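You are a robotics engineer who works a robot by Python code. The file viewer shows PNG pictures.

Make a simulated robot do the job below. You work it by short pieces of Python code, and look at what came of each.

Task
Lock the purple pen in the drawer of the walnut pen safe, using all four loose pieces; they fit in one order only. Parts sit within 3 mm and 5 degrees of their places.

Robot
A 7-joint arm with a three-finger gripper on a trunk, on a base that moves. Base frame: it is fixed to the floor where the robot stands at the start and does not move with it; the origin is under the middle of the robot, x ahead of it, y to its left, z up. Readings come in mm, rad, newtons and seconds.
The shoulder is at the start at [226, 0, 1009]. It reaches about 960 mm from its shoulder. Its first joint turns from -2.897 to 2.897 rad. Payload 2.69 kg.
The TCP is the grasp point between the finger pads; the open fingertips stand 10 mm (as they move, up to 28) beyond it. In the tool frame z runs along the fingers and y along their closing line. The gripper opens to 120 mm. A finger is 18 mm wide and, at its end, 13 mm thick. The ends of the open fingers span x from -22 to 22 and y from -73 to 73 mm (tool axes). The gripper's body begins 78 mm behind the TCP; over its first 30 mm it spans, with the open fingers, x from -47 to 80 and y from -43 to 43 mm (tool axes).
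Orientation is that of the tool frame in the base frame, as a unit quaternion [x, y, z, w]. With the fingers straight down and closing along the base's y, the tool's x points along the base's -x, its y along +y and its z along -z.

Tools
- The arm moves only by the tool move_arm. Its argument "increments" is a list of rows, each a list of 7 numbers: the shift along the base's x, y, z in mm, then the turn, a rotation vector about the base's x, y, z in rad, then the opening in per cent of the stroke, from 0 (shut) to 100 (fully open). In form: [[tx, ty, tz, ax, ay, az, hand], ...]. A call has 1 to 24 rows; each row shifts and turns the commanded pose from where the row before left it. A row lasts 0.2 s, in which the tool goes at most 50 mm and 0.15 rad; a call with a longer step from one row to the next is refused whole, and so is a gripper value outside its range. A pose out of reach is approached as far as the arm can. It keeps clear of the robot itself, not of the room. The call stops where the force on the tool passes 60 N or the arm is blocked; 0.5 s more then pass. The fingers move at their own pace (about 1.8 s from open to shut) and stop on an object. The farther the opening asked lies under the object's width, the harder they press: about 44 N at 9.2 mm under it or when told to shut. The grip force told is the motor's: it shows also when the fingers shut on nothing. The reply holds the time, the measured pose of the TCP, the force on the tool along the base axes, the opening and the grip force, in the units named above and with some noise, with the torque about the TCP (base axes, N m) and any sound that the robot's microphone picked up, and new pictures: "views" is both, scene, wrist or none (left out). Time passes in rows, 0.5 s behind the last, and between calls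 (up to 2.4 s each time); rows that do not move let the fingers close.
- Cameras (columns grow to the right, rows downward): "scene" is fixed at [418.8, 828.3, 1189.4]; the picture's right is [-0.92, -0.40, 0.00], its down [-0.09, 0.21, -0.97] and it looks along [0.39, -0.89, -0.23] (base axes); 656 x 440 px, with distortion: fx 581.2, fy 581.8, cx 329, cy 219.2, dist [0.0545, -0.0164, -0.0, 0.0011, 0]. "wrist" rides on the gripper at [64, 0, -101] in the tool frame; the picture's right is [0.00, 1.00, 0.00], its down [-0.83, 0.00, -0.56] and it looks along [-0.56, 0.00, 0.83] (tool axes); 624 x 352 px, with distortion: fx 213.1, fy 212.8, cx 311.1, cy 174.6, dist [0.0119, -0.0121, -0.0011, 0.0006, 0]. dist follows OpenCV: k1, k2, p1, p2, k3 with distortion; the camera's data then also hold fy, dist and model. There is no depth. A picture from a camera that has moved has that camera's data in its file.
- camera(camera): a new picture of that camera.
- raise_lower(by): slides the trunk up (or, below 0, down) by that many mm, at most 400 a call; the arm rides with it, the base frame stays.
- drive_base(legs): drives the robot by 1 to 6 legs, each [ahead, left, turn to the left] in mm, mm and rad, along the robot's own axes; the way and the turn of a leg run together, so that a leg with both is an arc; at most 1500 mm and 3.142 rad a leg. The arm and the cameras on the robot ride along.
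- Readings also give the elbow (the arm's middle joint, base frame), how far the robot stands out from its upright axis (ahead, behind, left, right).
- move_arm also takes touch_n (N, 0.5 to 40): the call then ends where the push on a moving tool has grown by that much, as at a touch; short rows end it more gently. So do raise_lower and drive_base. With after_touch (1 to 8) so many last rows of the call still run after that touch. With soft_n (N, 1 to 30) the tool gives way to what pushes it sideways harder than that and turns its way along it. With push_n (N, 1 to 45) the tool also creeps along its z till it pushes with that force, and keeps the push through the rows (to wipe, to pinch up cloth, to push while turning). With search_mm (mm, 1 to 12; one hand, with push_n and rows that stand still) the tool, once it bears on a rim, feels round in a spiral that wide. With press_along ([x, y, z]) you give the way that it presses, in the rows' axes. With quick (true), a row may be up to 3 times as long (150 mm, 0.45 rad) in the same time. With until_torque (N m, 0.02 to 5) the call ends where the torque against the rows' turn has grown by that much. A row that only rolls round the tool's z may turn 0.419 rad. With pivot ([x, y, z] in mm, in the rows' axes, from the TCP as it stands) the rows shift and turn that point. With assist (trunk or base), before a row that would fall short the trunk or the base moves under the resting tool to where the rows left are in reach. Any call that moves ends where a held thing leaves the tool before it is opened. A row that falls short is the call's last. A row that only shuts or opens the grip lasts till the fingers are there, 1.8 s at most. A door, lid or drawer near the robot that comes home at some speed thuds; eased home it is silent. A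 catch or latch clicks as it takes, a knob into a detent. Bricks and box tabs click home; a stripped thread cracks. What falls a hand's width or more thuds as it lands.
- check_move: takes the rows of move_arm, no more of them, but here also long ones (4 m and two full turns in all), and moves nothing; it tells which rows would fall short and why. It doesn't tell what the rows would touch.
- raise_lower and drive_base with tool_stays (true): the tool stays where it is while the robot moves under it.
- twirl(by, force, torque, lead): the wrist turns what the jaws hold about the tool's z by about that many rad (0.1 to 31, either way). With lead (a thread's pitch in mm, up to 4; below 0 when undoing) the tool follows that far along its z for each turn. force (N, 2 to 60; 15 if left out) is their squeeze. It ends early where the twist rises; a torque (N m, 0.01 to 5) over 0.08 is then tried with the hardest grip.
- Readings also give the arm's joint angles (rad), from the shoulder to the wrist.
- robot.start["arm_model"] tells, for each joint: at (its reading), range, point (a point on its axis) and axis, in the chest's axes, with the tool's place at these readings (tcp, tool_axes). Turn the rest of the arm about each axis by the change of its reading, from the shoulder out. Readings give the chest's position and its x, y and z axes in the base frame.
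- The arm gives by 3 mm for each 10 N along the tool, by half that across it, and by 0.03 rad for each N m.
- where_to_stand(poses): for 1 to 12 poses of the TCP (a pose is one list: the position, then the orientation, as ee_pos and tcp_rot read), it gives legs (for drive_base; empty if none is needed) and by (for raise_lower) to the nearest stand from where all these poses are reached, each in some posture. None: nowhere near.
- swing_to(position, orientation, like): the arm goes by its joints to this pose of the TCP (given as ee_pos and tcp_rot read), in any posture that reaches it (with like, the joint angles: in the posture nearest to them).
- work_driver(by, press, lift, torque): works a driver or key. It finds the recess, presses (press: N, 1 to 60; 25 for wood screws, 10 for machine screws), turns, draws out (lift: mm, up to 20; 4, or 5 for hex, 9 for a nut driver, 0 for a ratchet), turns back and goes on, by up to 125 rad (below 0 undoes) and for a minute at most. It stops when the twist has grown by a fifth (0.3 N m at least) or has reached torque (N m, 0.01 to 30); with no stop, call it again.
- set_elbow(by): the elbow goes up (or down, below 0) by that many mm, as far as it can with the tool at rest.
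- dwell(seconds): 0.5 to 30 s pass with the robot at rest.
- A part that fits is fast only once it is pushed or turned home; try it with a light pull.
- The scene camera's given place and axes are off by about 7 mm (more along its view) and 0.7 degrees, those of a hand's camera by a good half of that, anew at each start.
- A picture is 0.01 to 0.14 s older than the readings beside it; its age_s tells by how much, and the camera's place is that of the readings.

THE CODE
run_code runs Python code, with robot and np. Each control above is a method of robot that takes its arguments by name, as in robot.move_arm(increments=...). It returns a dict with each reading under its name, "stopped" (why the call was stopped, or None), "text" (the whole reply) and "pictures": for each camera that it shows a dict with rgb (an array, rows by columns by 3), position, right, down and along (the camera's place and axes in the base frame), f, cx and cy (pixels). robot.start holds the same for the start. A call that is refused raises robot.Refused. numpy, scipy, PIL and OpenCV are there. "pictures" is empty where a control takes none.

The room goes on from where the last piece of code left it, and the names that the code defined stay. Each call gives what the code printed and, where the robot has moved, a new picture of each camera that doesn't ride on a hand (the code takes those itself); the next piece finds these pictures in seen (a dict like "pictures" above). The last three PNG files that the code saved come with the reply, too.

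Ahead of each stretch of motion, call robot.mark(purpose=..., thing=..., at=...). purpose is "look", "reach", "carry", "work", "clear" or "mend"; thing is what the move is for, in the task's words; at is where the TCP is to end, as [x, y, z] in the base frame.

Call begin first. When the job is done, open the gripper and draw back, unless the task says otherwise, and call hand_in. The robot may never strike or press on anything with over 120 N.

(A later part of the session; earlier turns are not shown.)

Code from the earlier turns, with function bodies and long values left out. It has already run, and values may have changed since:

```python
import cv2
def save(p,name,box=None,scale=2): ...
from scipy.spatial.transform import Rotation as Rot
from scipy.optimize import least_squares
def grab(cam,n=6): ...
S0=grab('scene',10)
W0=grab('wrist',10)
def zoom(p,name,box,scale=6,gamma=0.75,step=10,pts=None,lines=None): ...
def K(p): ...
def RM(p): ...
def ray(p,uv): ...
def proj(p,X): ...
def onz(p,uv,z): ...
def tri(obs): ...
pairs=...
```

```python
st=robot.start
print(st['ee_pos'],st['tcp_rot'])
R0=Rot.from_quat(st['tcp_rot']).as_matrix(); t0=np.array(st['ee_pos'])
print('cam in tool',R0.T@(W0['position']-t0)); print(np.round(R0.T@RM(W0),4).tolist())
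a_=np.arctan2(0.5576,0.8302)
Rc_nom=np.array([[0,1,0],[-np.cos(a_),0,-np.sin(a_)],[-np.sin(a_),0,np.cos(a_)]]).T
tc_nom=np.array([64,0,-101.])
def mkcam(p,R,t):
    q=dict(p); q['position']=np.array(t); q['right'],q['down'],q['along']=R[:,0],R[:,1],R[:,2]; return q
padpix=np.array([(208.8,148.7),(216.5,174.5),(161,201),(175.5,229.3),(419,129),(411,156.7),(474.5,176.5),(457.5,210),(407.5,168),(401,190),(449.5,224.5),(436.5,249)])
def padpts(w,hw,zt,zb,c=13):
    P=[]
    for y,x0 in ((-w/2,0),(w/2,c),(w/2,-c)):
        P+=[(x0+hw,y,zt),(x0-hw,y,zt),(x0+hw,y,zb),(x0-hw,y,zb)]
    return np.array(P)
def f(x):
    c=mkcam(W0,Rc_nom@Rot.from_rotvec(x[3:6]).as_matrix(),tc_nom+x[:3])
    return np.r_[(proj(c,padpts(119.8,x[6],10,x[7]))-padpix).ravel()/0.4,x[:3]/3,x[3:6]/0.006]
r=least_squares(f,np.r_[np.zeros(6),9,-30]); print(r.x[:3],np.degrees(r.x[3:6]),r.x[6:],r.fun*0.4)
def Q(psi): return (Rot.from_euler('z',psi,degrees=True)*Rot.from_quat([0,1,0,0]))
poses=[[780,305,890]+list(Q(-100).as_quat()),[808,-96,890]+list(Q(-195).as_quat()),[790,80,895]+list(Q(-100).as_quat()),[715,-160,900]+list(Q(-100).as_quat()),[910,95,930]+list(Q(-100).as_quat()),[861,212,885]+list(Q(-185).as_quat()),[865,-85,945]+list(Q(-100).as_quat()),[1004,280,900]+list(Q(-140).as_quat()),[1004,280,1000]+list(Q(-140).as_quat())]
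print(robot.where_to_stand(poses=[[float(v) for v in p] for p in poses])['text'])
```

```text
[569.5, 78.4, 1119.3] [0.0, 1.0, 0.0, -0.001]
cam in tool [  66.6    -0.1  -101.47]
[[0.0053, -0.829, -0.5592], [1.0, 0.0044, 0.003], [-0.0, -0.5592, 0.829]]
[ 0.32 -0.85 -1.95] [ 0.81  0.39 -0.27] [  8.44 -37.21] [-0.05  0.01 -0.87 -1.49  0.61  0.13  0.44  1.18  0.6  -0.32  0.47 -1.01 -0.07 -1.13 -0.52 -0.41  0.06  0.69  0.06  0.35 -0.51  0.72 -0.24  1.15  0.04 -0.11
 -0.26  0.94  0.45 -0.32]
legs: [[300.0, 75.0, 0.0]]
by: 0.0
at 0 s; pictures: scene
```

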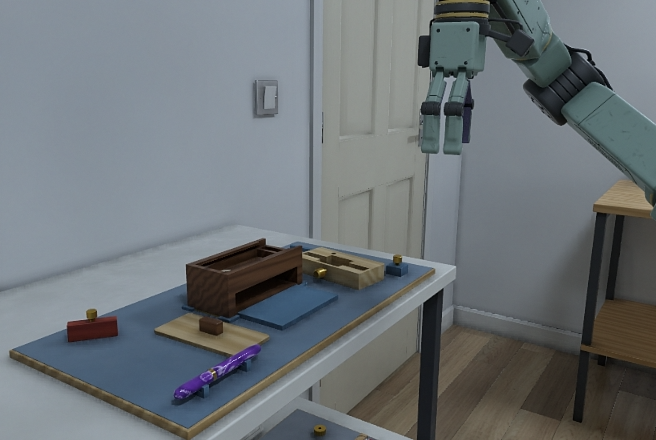

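```python
AM=robot.start['arm_model']; q0=np.array(AM['at']); rng=np.array(AM['range'])
def fk(q,full=False):
    R=np.eye(3);t=np.zeros(3);pts=[]
    for i in range(7):
        ax=np.array(AM['axis'][i]);ax/=np.linalg.norm(ax);p=np.array(AM['point'][i])
        pts.append(R@p+t)
        Ri=Rot.from_rotvec(ax*(q[i]-q0[i])).as_matrix()
        t=t+R@(p-Ri@p);R=R@Ri
    o=(R@np.array(AM['tcp'])+t,R@np.array(AM['tool_axes']).T)
    return o+(np.array(pts),) if full else o
def ik(P,Rq,qs,chest):
    def f(q):
        p,R=fk(q); return np.r_[(p+chest-P)/1.,Rot.from_matrix(R@Rq.as_matrix().T).as_rotvec()*300,(q-qs)*1.0]
    r=least_squares(f,np.clip(qs,rng[:,0]+1e-3,rng[:,1]-1e-3),bounds=(rng[:,0],rng[:,1])); return r.x,np.linalg.norm(r.fun[:6])
seq=[([780,305,890],-100),([808,-96,890],-195),([790,80,895],-100),([715,-160,900],-100),([910,95,930],-100),([861,212,885],-185),([865,-85,945],-100),([1004,280,900],-140),([1004,280,1000],-140),([880,-10,960],-190)]
for bx,by in((180,60),(230,70),(280,75)):
    chest=np.array([126+bx,by,1008.]); q=q0.copy(); cur=np.array([569+bx,78+by,1119.]);cp=0
    print(bx,by)
    for P,psi in seq:
        for s_ in np.linspace(0,1,6)[1:]:
            q,e=ik(cur+(np.array(P)-cur)*s_,Q(cp+(psi-cp)*s_),q,chest)
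        cur=np.array(P,float);cp=psi
        print(P,psi,q,round(e,1),fk(q,True)[2][3]+chest)
```

```text
180 60
[780, 305, 890] -100 [ 0.44  2.16 -1.66  1.95 -1.03  1.29  0.01] 0.0 [ 692.42  -36.35 1206.81]
[808, -96, 890] -195 [ 1.43  2.16 -1.63  2.01 -1.04  1.29  0.74] 0.0 [ 482.96 -231.59 1207.76]
[790, 80, 895] -100 [ 1.11  2.   -1.44  2.15 -1.14  1.44 -0.35] 0.0 [ 583.31 -215.13 1161.99]
[715, -160, 900] -100 [ 1.76  1.85 -1.34  2.16 -1.22  1.6  -0.95] 0.0 [ 376.11 -284.57 1113.98]
[910, 95, 930] -100 [ 0.83  1.98 -1.52  1.7  -1.16  1.57 -0.52] 0.0 [ 654.17 -160.33 1151.92]
[861, 212, 885] -185 [ 0.61  2.16 -1.74  1.84 -1.02  1.28  1.18] 0.0 [ 672.79  -85.21 1204.43]
[865, -85, 945] -100 [ 1.25  1.94 -1.42  1.77 -1.18  1.64 -0.84] 0.0 [ 543.73 -246.59 1141.74]
[1004, 280, 900] -140 [ 0.2   1.9  -1.73  1.11 -1.2   1.58  0.18] 0.0 [ 748.27   24.7  1119.6 ]
[1004, 280, 1000] -140 [ 0.13  2.01 -1.69  0.92 -1.15  1.75  0.1 ] 0.0 [ 735.1    50.87 1157.87]
[880, -10, 960] -190 [ 1.12  2.15 -1.55  1.75 -1.    1.49  0.8 ] 0.0 [ 569.66 -195.51 1204.93]
230 70
[780, 305, 890] -100 [ 0.51  2.16 -1.56  2.11 -1.04  1.29  0.13] 0.0 [ 734.    -43.74 1209.57]
[808, -96, 890] -195 [ 1.6   2.16 -1.54  2.14 -1.04  1.28  0.74] 0.0 [ 482.43 -228.77 1210.21]
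[790, 80, 895] -100 [ 1.23  2.   -1.36  2.31 -1.12  1.44 -0.3 ] 0.0 [ 597.52 -224.45 1163.32]
[715, -160, 900] -100 [ 1.91  1.79 -1.28  2.27 -1.22  1.65 -0.99] 0.0 [ 373.23 -271.24 1094.92]
[910, 95, 930] -100 [ 0.96  1.99 -1.45  1.88 -1.14  1.55 -0.45] 0.0 [ 672.59 -177.78 1158.15]
[861, 212, 885] -185 [ 0.72  2.16 -1.63  2.02 -1.04  1.28  1.28] 0.0 [ 703.96 -101.96 1207.49]
[865, -85, 945] -100 [ 1.38  1.86 -1.31  1.92 -1.21  1.7  -0.79] 0.0 [ 554.09 -259.67 1120.  ]
[1004, 280, 900] -140 [ 0.34  1.92 -1.65  1.38 -1.22  1.56  0.32] 0.0 [ 788.07  -10.05 1127.05]
[1004, 280, 1000] -140 [ 0.3   2.03 -1.57  1.23 -1.13  1.72  0.26] 0.0 [ 774.67    8.61 1167.79]
[880, -10, 960] -190 [ 1.27  2.09 -1.41  1.92 -1.03  1.53  0.86] 0.0 [ 582.07 -215.04 1191.61]
280 75
[780, 305, 890] -100 [ 0.54  2.16 -1.48  2.24 -1.04  1.28  0.26] 0.0 [ 779.01  -46.16 1212.05]
[808, -96, 890] -195 [ 1.77  2.12 -1.44  2.28 -1.06  1.31  0.74] 0.0 [ 480.62 -229.88 1201.02]
[790, 80, 895] -100 [ 1.33  1.97 -1.26  2.45 -1.09  1.45 -0.24] 0.0 [ 616.01 -236.03 1156.36]
[715, -160, 900] -100 [ 2.04  1.69 -1.2   2.36 -1.22  1.74 -1.02] 0.0 [ 374.5  -257.59 1062.23]
[910, 95, 930] -100 [ 1.07  1.98 -1.37  2.05 -1.12  1.55 -0.38] 0.0 [ 694.47 -195.35 1157.13]
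[861, 212, 885] -185 [ 0.81  2.16 -1.54  2.18 -1.05  1.27  1.38] 0.0 [ 737.35 -115.79 1210.3 ]
[865, -85, 945] -100 [ 1.49  1.78 -1.21  2.07 -1.21  1.78 -0.74] 0.0 [ 567.34 -271.12 1093.36]
[1004, 280, 900] -140 [ 0.44  1.92 -1.58  1.6  -1.23  1.55  0.46] 0.0 [ 828.12  -36.   1129.54]
[1004, 280, 1000] -140 [ 0.41  2.03 -1.48  1.46 -1.12  1.71  0.4 ] 0.0 [ 814.12  -21.1  1171.34]
[880, -10, 960] -190 [ 1.39  2.01 -1.28  2.07 -1.05  1.59  0.93] 0.0 [ 597.4  -234.47 1171.48]
at 0 s; pictures: none, as the robot has not moved
```

```python
V={'W0':W0}; W0['tcp']=np.array(st['ee_pos']); W0['q']=np.array(st['tcp_rot'])
robot.mark(purpose='reach',thing='purple pen',at=[780,305,890])
r=robot.drive_base(legs=[[210,80,0]]); print(r['text']); last=r
def look(name,n=6):
    p=grab('wrist',n); p['tcp']=np.array(last['ee_pos']); p['q']=np.array(last['tcp_rot']); p['w']=last['width']; V[name]=p
    R=Rot.from_quat(p['q']).as_matrix()
    print(name,'cam in tool',R.T@(p['position']-p['tcp']),np.degrees(Rot.from_matrix(Rc_nom.T@R.T@RM(p)).as_rotvec()))
    return p
W1=look('W1'); zoom(W1,'a.png',(0,0,624,352),2.5,step=50)
```

```text
clock: 2.0
ee_pos: [781.6, 160.5, 1118.8]
tcp_rot: [-0.001, 1.0, 0.0, -0.001]
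ft_force: [0.6, 0.1, 0.1]
moment: [-0.02, 0.0, 0.0]
width: 119.7
finger_force: 0.1
joint angles: [0.848, 2.011, -0.906, 1.838, -0.908, 2.011, -1.845]
elbow: [670.0, -138.0, 1180.8]
trunk travel left (down, up): [-586.0, 28.0]
robot x, y, heading: [212.8, 79.6, 0.004]
stands out: [616.0, 306.0, 306.0, 306.0]
chest position: [338.7, 81.1, 1007.4]
chest axes: [[1.0, 0.0013, -0.0003], [-0.0013, 1.0, 0.0], [0.0003, 0.0, 1.0]]
W1 cam in tool [  64.21   -0.37 -102.37] [ 0.01  0.1  -0.14]
at 2 s; pictures: scene, a.png
```

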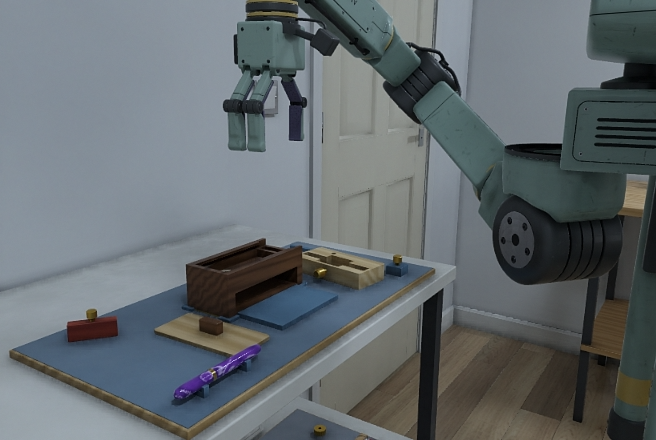

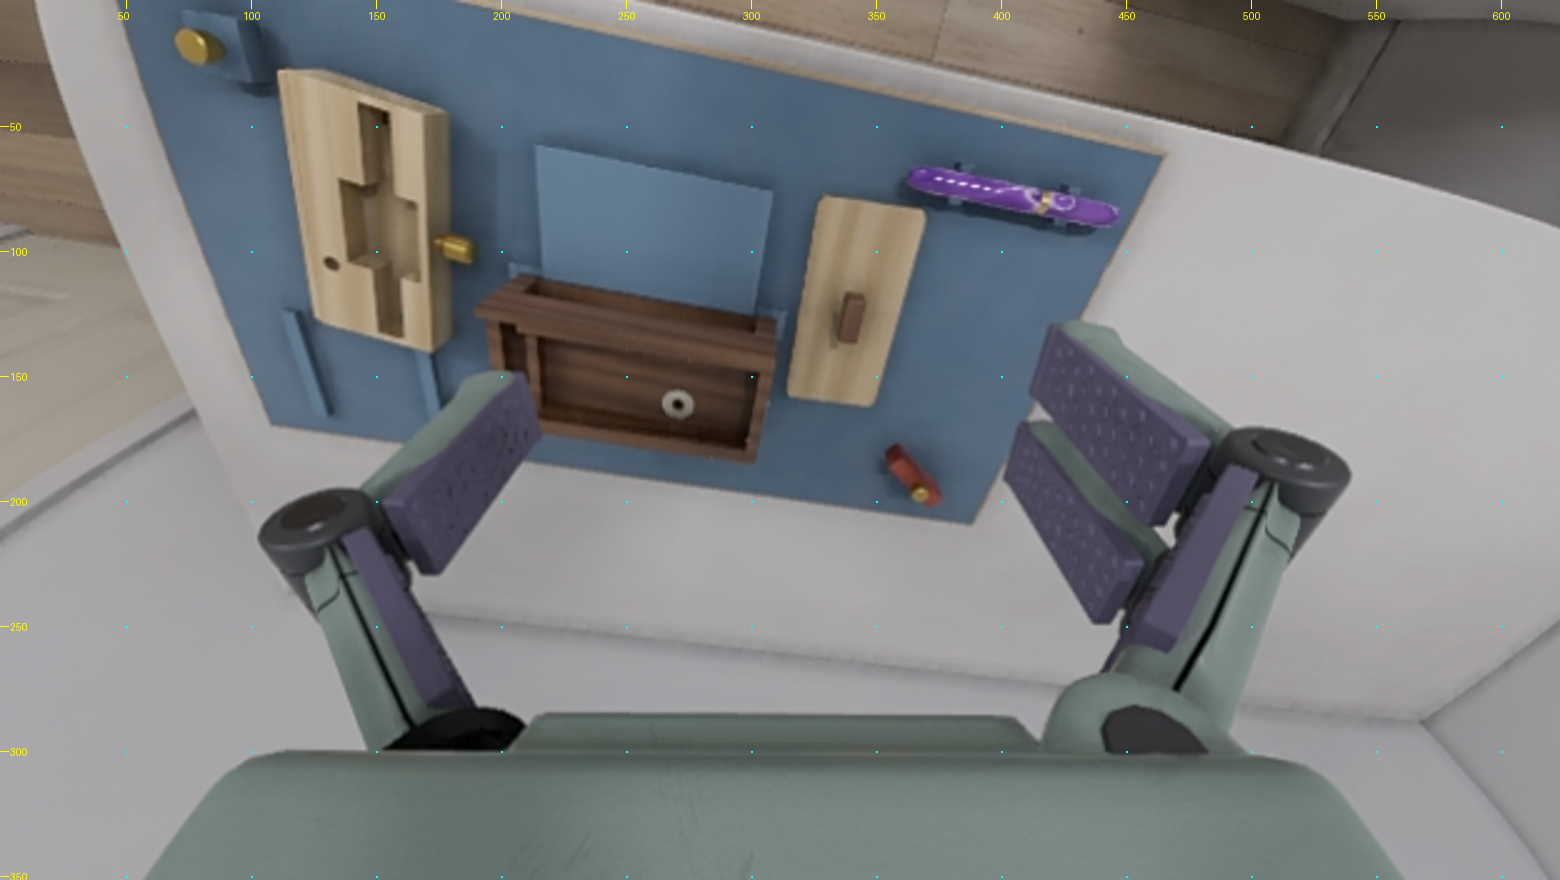

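```python
S1=grab('scene',6); S1['tcp']=np.array(last['ee_pos']); S1['q']=np.array(last['tcp_rot'])
zoom(W1,'a.png',(60,0,200,180),7)
zoom(W1,'b.png',(180,50,330,195),8)
zoom(W1,'c.png',(305,50,475,215),7)
```

```text
at 2 s; pictures: a.png, b.png, c.png
```

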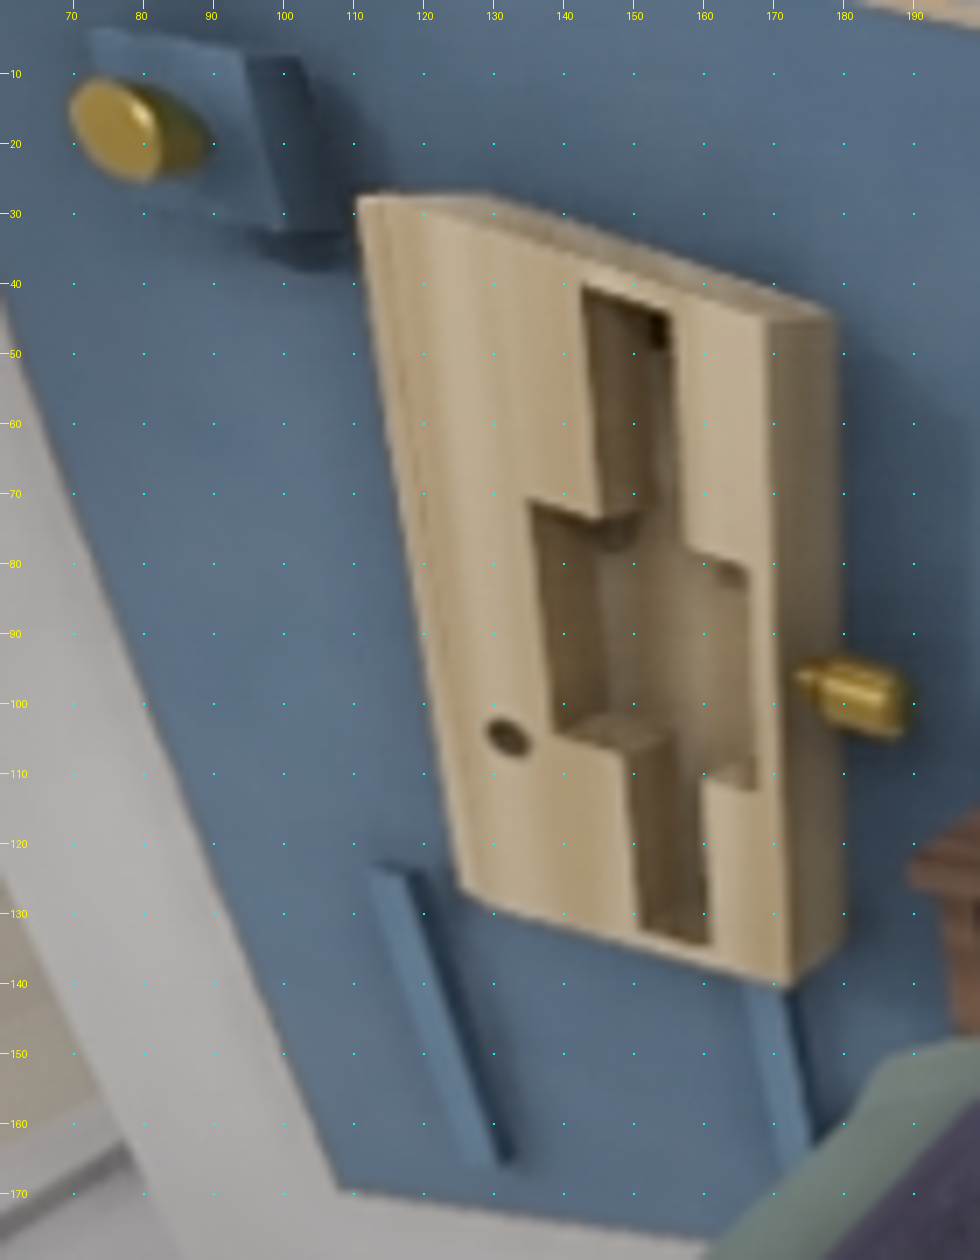

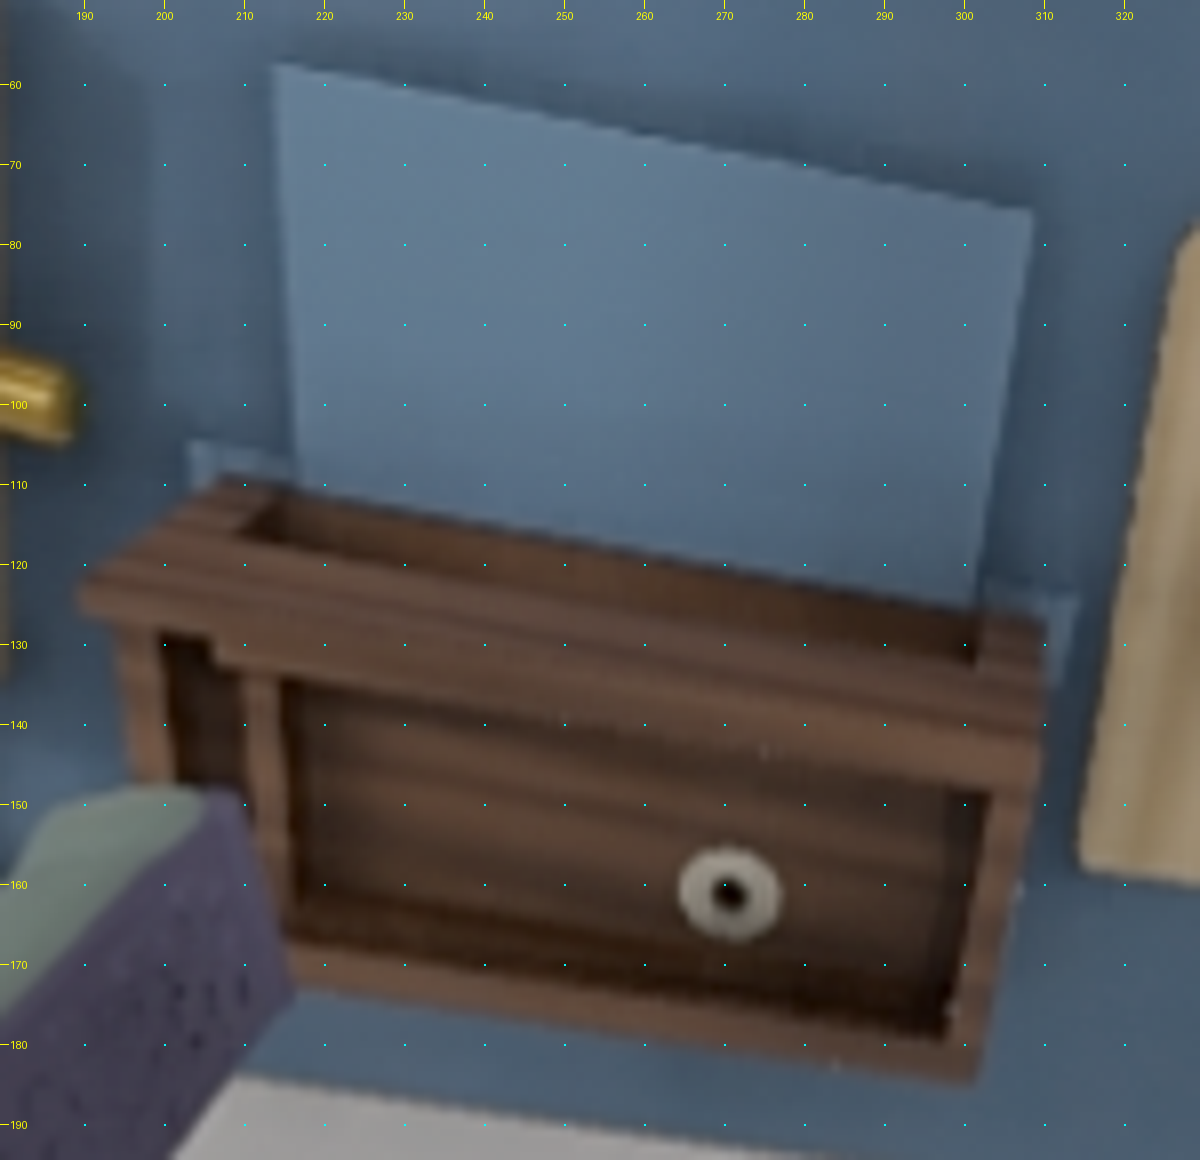

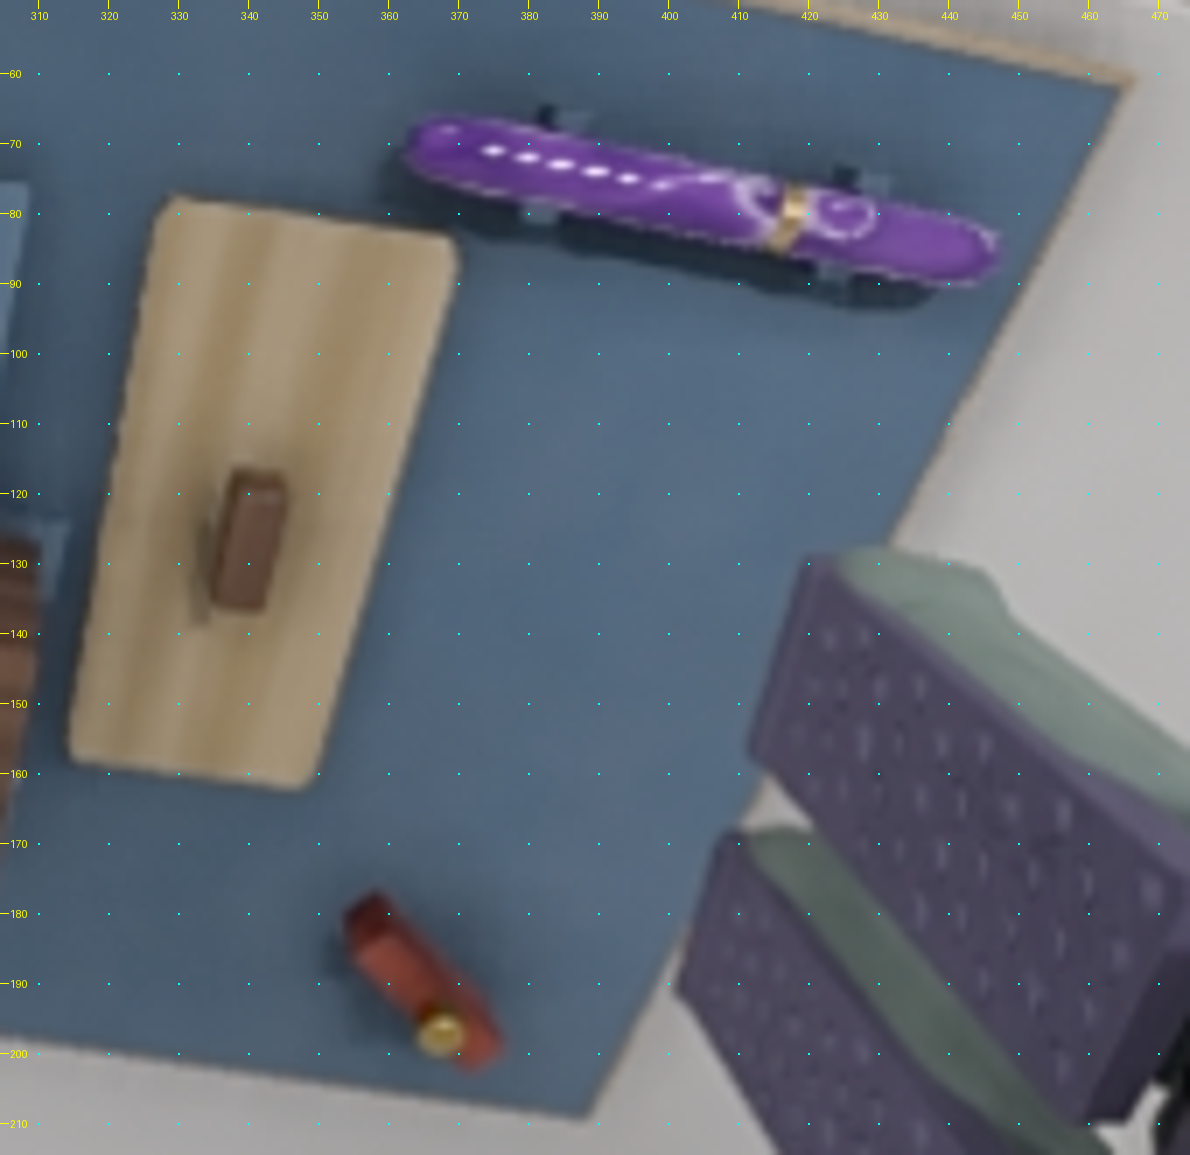

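```python
OBS={}
for k,(a,b) in pairs.items():
    if k in('penend','knobend','drw_top_far_back','lidh'): continue
    OBS[k]={'S':a,'W0':b}
def add(v,d):
    for k,uv in d.items(): OBS.setdefault(k,{})[v]=uv
add('W1',{'box_top_FL':(309.8,142),'box_top_BL':(301.6,185.2),'box_top_FR':(188.5,122),'apron_FL':(308.7,75.8),'apron_FR':(213.4,57.2),
 'drw_top_near_knob':(168.5,45),'drw_bot_near_knob':(179.3,44.5),'drw_hole':(132,104.9),'mat_BL':(388.7,209.4),'mat_BR':(107.7,169.6),'keyknob':(367.4,197.3),'ring':(270.6,161.2),'pintop':(76,18.2),'mat_FL':(467,60.3),
 'ch1':(142.5,40.3),'ch2':(155.3,44.2),'ch3':(150.7,132.2),'ch4':(161.2,134.7),'rc1':(134.8,70.6),'rc2':(166.4,80.4),'rc3':(138.5,104.3),'rc4':(167.8,112.7),'drw_top_far_knob':(172.7,141)})
add('W0',{'ring':(315,240.4),'ch1':(232.8,171.2),'ch2':(241.6,173.2),'ch3':(226.4,220.6),'ch4':(233.3,222.2),'rc1':(223,187.1),'rc2':(244.7,192),'rc3':(221.4,205),'rc4':(241.8,209.7),'drw_top_far_knob':(240.7,225.7)})
add('S',{'pintop':(397,255.5),'mat_FL':(187.7,431.3),'ch1':(368.8,268),'ch2':(362.5,270.3),'ch3':(308,251.6),'ch4':(302.5,253.2),'rc3':(331,254.7),'rc1':(352.7,260.5)})
def T(rv): return Rot.from_rotvec(rv).as_matrix()
def toolpose(p):
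    # from the picture's camera data and from the TCP reading
    Ra=RM(p)@Rc_nom.T; ta=p['position']-Ra@tc_nom
    return Ra,ta,Rot.from_quat(p['q']).as_matrix(),p['tcp']
def BA(wa=0.5,verbose=True):
    global CAM,PT,Rc,tc
    views=[v for v in V if any(v in o for o in OBS.values())]
    names=[k for k in OBS if len(OBS[k])>=2]
    base={}
    for v in views:
        Ra,ta,Rb,tb=toolpose(V[v]); base[v]=(Rot.from_matrix([Ra,Rb]).mean([wa,1-wa]).as_matrix(),wa*ta+(1-wa)*tb)
    X0=np.array([tri([((S0 if v=='S' else V[v]),uv) for v,uv in OBS[k].items()])[0] for k in names])
    nv=len(views)
    def cams(x):
        Rc=Rc_nom@T(x[3:6]);tc=tc_nom+x[:3]
        C={'S':mkcam(S0,RM(S0)@T(x[9:12]),S0['position']+x[6:9])}
        for i,v in enumerate(views):
            d=x[15+6*i:21+6*i];R,t=base[v];R=T(d[3:])@R;t=t+d[:3]
            C[v]=mkcam(V[v],R@Rc,t+R@tc)
        return C,Rc,tc
    def f(x):
        C,Rc,tc=cams(x);X=x[15+6*nv:].reshape(-1,3);res=[]
        for v in C:
            idx=[i for i,k in enumerate(names) if v in OBS[k]]
            res.append((proj(C[v],X[idx])-np.array([OBS[names[i]][v] for i in idx])).ravel()/0.4)
        res.append((proj(mkcam(W0,Rc,tc),padpts(119.8,x[12],x[14],x[13]))-padpix).ravel()/0.8)
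        res+=[x[:3]/2.5,x[3:6]/0.006,x[6:9]/8,x[9:12]/0.012,[(x[14]-10)/0.7]]
        for i in range(nv): res+=[x[15+6*i:18+6*i]/0.7,x[18+6*i:21+6*i]/0.002]
        return np.concatenate(res)
    r=least_squares(f,np.r_[np.zeros(12),8.5,-37,10,np.zeros(6*nv),X0.ravel()],loss='soft_l1',x_scale='jac')
    x=r.x;CAM,Rc,tc=cams(x);PT=dict(zip(names,x[15+6*nv:].reshape(-1,3)))
    print('cost',r.cost,'n',len(r.fun),'wrist',x[:3],np.degrees(x[3:6]),'scene',x[6:9],np.degrees(x[9:12]),x[12:15])
    for i,v in enumerate(views): print(v,x[15+6*i:18+6*i],np.degrees(x[18+6*i:21+6*i]))
    if verbose:
        for k in names: print(k,PT[k],{v:round(float(np.linalg.norm(proj(CAM[v],PT[k])[0]-uv)),1) for v,uv in OBS[k].items()})
BA(0.99,False);BA(0.01,False);BA(0.5)
for nm,a,b in (('penR',(257,347.5),(364.5,71)),('penL',(177.5,394.5),(444.5,85.5)),('band',(211.5,374),(417,80.7))):
    print(nm,tri([(CAM['S'],a),(CAM['W1'],b)]))
```

```text
cost 21.94692157859976 n 183 wrist [ 1.17 -0.13 -0.98] [ 0.19  0.1  -0.2 ] scene [ 0.6  -7.11  1.17] [-0.48  0.44 -0.45] [  8.45 -36.94  10.08]
W0 [-0.05 -0.24  0.29] [-0.03 -0.05 -0.08]
W1 [ 0.04  0.29 -0.31] [0.03 0.   0.05]
cost 22.187865000597412 n 183 wrist [ 1.1  -0.57 -1.01] [ 0.22  0.28 -0.29] scene [  2.89 -11.12   2.04] [-0.62  0.45 -0.48] [  8.42 -36.93  10.09]
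W0 [-0.25  0.13  0.23] [-0.   -0.04 -0.  ]
W1 [ 0.22 -0.08 -0.25] [-0.   -0.    0.03]
cost 21.779423129373413 n 183 wrist [ 1.14 -0.33 -1.  ] [ 0.2   0.18 -0.24] scene [ 1.78 -9.1   1.54] [-0.54  0.45 -0.47] [  8.44 -36.93  10.08]
W0 [-0.14 -0.05  0.26] [-0.01 -0.05 -0.04]
W1 [ 0.13  0.1  -0.28] [0.01 0.   0.04]
box_top_FL [857.4  159.11 918.46] {'S': 0.1, 'W0': 0.4, 'W1': 0.3}
box_top_BL [939.46 145.52 918.84] {'S': 0.2, 'W0': 0.2, 'W1': 0.3}
box_top_FR [827.51 -17.85 918.03] {'S': 0.3, 'W0': 0.4, 'W1': 0.5}
box_top_BR [909.7  -31.74 918.04] {'S': 0.0, 'W0': 0.0}
apron_FL [773.34 156.84 855.68] {'S': 0.1, 'W0': 0.3, 'W1': 0.3}
apron_FR [749.15  12.8  854.3 ] {'S': 0.2, 'W0': 0.1, 'W1': 0.2}
drw_top_near_knob [732.61 -37.32 875.95] {'S': 0.1, 'W0': 0.1, 'W1': 0.1}
drw_bot_near_knob [732.74 -36.44 848.6 ] {'S': 0.5, 'W0': 0.1, 'W1': 0.3}
drw_hole [ 815.17 -124.81  876.12] {'S': 0.1, 'W0': 0.0, 'W1': 0.1}
mat_BL [1062.2   346.75  847.52] {'S': 0.1, 'W0': 0.1, 'W1': 0.2}
mat_BR [ 957.32 -261.76  845.94] {'S': 0.2, 'W0': 0.2, 'W1': 0.3}
mat_FR [ 645.44 -203.76  847.51] {'S': 0.3, 'W0': 0.3}
keyknob [993.31 276.95 886.42] {'S': 0.2, 'W0': 0.3, 'W1': 0.0}
ring [906.4   90.1  893.47] {'W1': 0.0, 'W0': 0.0}
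pintop [ 700.65 -148.23  879.85] {'W1': 0.0, 'S': 0.1}
mat_FL [749.39 401.2  847.6 ] {'W1': 0.5, 'S': 0.3}
ch1 [726.98 -71.33 875.86] {'W1': 0.1, 'W0': 0.1, 'S': 0.1}
ch2 [731.72 -55.16 876.05] {'W1': 0.1, 'W0': 0.2, 'S': 0.3}
ch3 [ 860.76 -112.84  876.37] {'W1': 0.3, 'W0': 0.4, 'S': 0.2}
ch4 [864.86 -96.74 877.05] {'W1': 0.3, 'W0': 0.1, 'S': 0.4}
rc1 [765.4  -98.46 876.11] {'W1': 0.2, 'W0': 0.1, 'S': 0.6}
rc2 [778.47 -57.21 874.97] {'W1': 0.0, 'W0': 0.0}
rc3 [ 814.05 -113.44  876.22] {'W1': 0.3, 'W0': 0.3, 'S': 0.2}
rc4 [826.93 -71.47 876.55] {'W1': 0.1, 'W0': 0.2}
drw_top_far_knob [878.   -82.54 875.04] {'W1': 0.2, 'W0': 0.2}
penR (array([763.86, 241.51, 862.57]), array([0.68, 0.68]))
penL (array([784.11, 370.68, 862.95]), array([0.07, 0.07]))
band (array([775.67, 323.49, 865.26]), array([1.59, 1.59]))
at 2 s; pictures: none, as the robot has not moved
```

```python
def yaw(q):
    R=Rot.from_quat(q).as_matrix(); a=np.degrees(np.arctan2(-R[0,1],R[1,1])); return a-360 if a>60 else a
def tilt(q):
    z=Rot.from_quat(q).as_matrix()[:,2]; return np.degrees(z[:2])
cmdP=np.array(last['ee_pos'],float); cmdR=Rot.from_quat(last['tcp_rot']); cmdW=120.
LOG=[]
def rep(r):
    print('t',r['clock'],'pos',r['ee_pos'],'cmd',cmdP,'yaw %.2f'%yaw(r['tcp_rot']),'tilt',tilt(r['tcp_rot']),'F',r['ft_force'],'M',r['moment'],'w',r['width'],'ff',r['finger_force'],'stop',r['stopped'])
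    known=('clock','ee_pos','tcp_rot','ft_force','moment','width','finger_force','elbow','trunk travel','robot x','stands out','chest axes')
    print(' | '.join(l for l in r['text'].split('\n') if not l.startswith(known)))
def send(rows,**kw):
    global last,cmdP,cmdR,cmdW
    rows=[[float(v) for v in r_] for r_ in rows]
    r=robot.move_arm(increments=rows,**kw); last=r
    for r_ in rows: cmdP=cmdP+np.array(r_[:3]); cmdR=Rot.from_rotvec(r_[3:6])*cmdR
    cmdW=rows[-1][6]*1.2
    if r['stopped']: cmdP=np.array(r['ee_pos'],float); cmdR=Rot.from_quat(r['tcp_rot'])
    LOG.append((cmdP.copy(),cmdR,r)); rep(r); return r
def plan(way,R=None,w=None,vmax=35,rot=(0,1),wr=(0,0),n=None,amax=0.14,dpsi=None):
    # smooth path through corner points (rounded), eased in and out
    P=np.array([cmdP]+[np.array(p,float) for p in way])
    for it in range(4):
        if len(P)<3: break
        N=[P[0]]
        for i in range(len(P)-1):
            a,b=P[i],P[i+1]; L=np.linalg.norm(b-a); k=min(0.25,(30/2**it)/max(L,1e-6))
            if i>0: N.append(a+(b-a)*k)
            if i<len(P)-2: N.append(b-(b-a)*k)
        P=np.array(N+[P[-1]])
    d=np.r_[0,np.cumsum(np.linalg.norm(np.diff(P,axis=0),axis=1))]; L=max(d[-1],1e-6)
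    rv=np.zeros(3) if R is None else (R*cmdR.inv()).as_rotvec()
    w=cmdW if w is None else w
    for m in ([n] if n else range(2,25)):
        t=np.linspace(0,1,201); v=np.minimum(1,np.minimum(t,1-t)/0.22+0.12); s=np.r_[0,np.cumsum((v[1:]+v[:-1])/2)]; s/=s[-1]
        # time scale by the larger of shift and turn
        u=np.linspace(0,1,401); g=np.clip((u-rot[0])/(rot[1]-rot[0]),0,1)
        c=np.r_[0,np.cumsum(np.maximum(np.diff(u)*L/vmax,np.diff(g)*np.linalg.norm(rv)/amax))]; c/=c[-1]
        us=np.interp(np.interp(np.linspace(0,1,m+1),t,s),c,u)
        X=np.array([np.interp(us*L,d,P[:,j]) for j in range(3)]).T; G=np.interp(us,u,g)
        dX=np.diff(X,axis=0); dG=np.diff(G)
        if np.linalg.norm(dX,axis=1).max()<=vmax*1.02 and dG.max()*np.linalg.norm(rv)<=amax*1.02: break
    return [list(dX[i])+list(rv*dG[i])+[(w if us[i+1]>=wr[0] else cmdW)/1.2] for i in range(m)]
def go(way,R=None,w=None,vmax=35,rot=(0,1),wr=(0,0),n=None,**kw):
    return send(plan(way,R,w,vmax,rot,wr,n),**kw)
robot.mark(purpose='reach',thing='purple pen',at=[774,306,887])
rows=plan([[774,306,1000],[774,306,935]],Q(-98.9),34,rot=(0,0.9)); print(len(rows)); print(robot.check_move(increments=[[float(v) for v in r_] for r_ in rows])['text'])
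r=send(rows)
W2=look('W2'); zoom(W2,'a.png',(0,0,624,352),2.5,step=50)
S2=grab('scene',6); S2['tcp']=np.array(last['ee_pos']); S2['q']=np.array(last['tcp_rot'])
zoom(S2,'b.png',(130,220,310,420),5)
```

```text
16
every row is in reach
t 5.6 pos [774.2, 308.6, 934.6] cmd [774. 306. 935.] yaw -99.08 tilt [-0.04 -0.48] F [0.4, -0.2, -0.3] M [0.0, 0.0, 0.01] w 34.4 ff 0.1 stop None
joint angles: [0.499, 1.899, -1.318, 2.042, -1.166, 1.644, 0.188] | joints allow a turn about the tool's z of: [2.793, -3.316] | chest position: [339.0, 81.3, 1007.6]
W2 cam in tool [  62.94    0.1  -102.74] [ 0.15  0.15 -0.05]
at 6 s; pictures: scene, a.png, b.png
```

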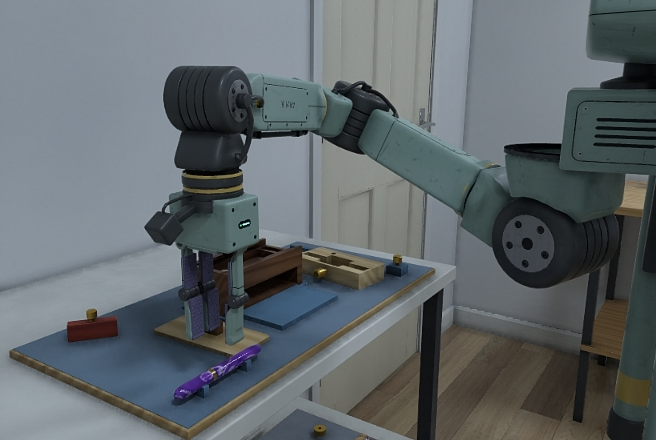

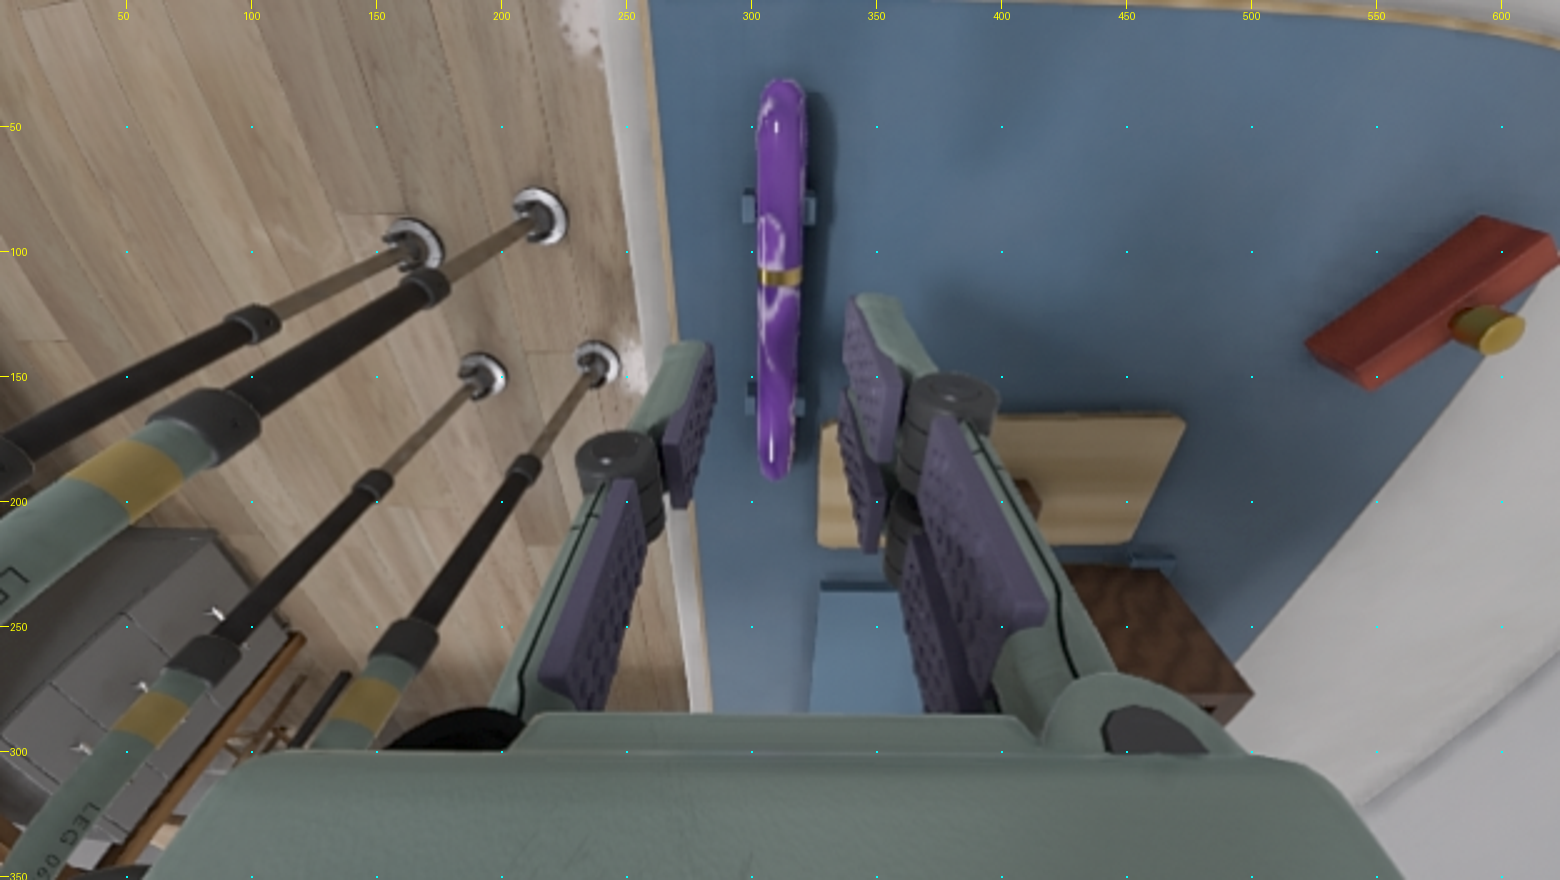

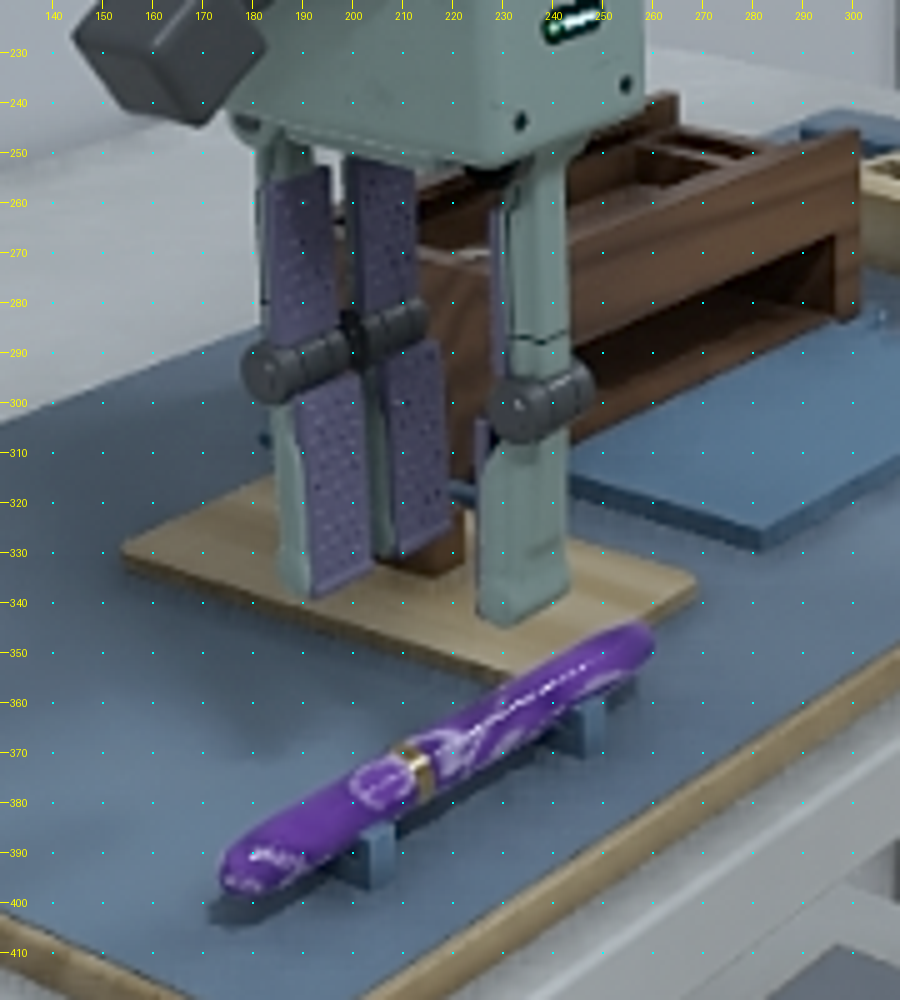

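```python
for v in V:
    Ra,ta,Rb,tb=toolpose(V[v]); print(v,ta,tb,'%.2f %.2f'%(yaw(Rot.from_matrix(Ra).as_quat()),yaw(V[v]['q'])),np.degrees(Ra[:2,2]),np.degrees(Rb[:2,2]))
p,R=fk(np.array(last['joint angles'])); print(p+last['chest position'],yaw(Rot.from_matrix(R).as_quat()),np.degrees(R[:2,2]),last['chest axes'],last['robot x, y, heading'])
zoom(W2,'a.png',(250,20,400,250),5)
zoom(W2,'b.png',(420,70,624,300),5)
zoom(S2,'c.png',(170,275,270,360),11)
```

```text
W0 [ 567.09   78.64 1119.9 ] [ 569.5   78.4 1119.3] 0.30 -0.00 [-0.  0.] [-0.11  0.  ]
W1 [ 781.39  160.33 1120.17] [ 781.6  160.5 1118.8] 0.29 0.11 [-0.12  0.  ] [-0.11 -0.  ]
W2 [774.49 307.76 936.18] [774.2 308.6 934.6] -98.95 -99.08 [ 0.08 -0.35] [-0.04 -0.48]
[775.12 306.65 933.82] -99.20369979753326 [ 0.12 -0.49] [[1.0, 0.0013, 0.0002], [-0.0013, 1.0, 0.0], [-0.0002, 0.0, 1.0]] [212.9, 79.0, 0.004]
at 6 s; pictures: a.png, b.png, c.png
```

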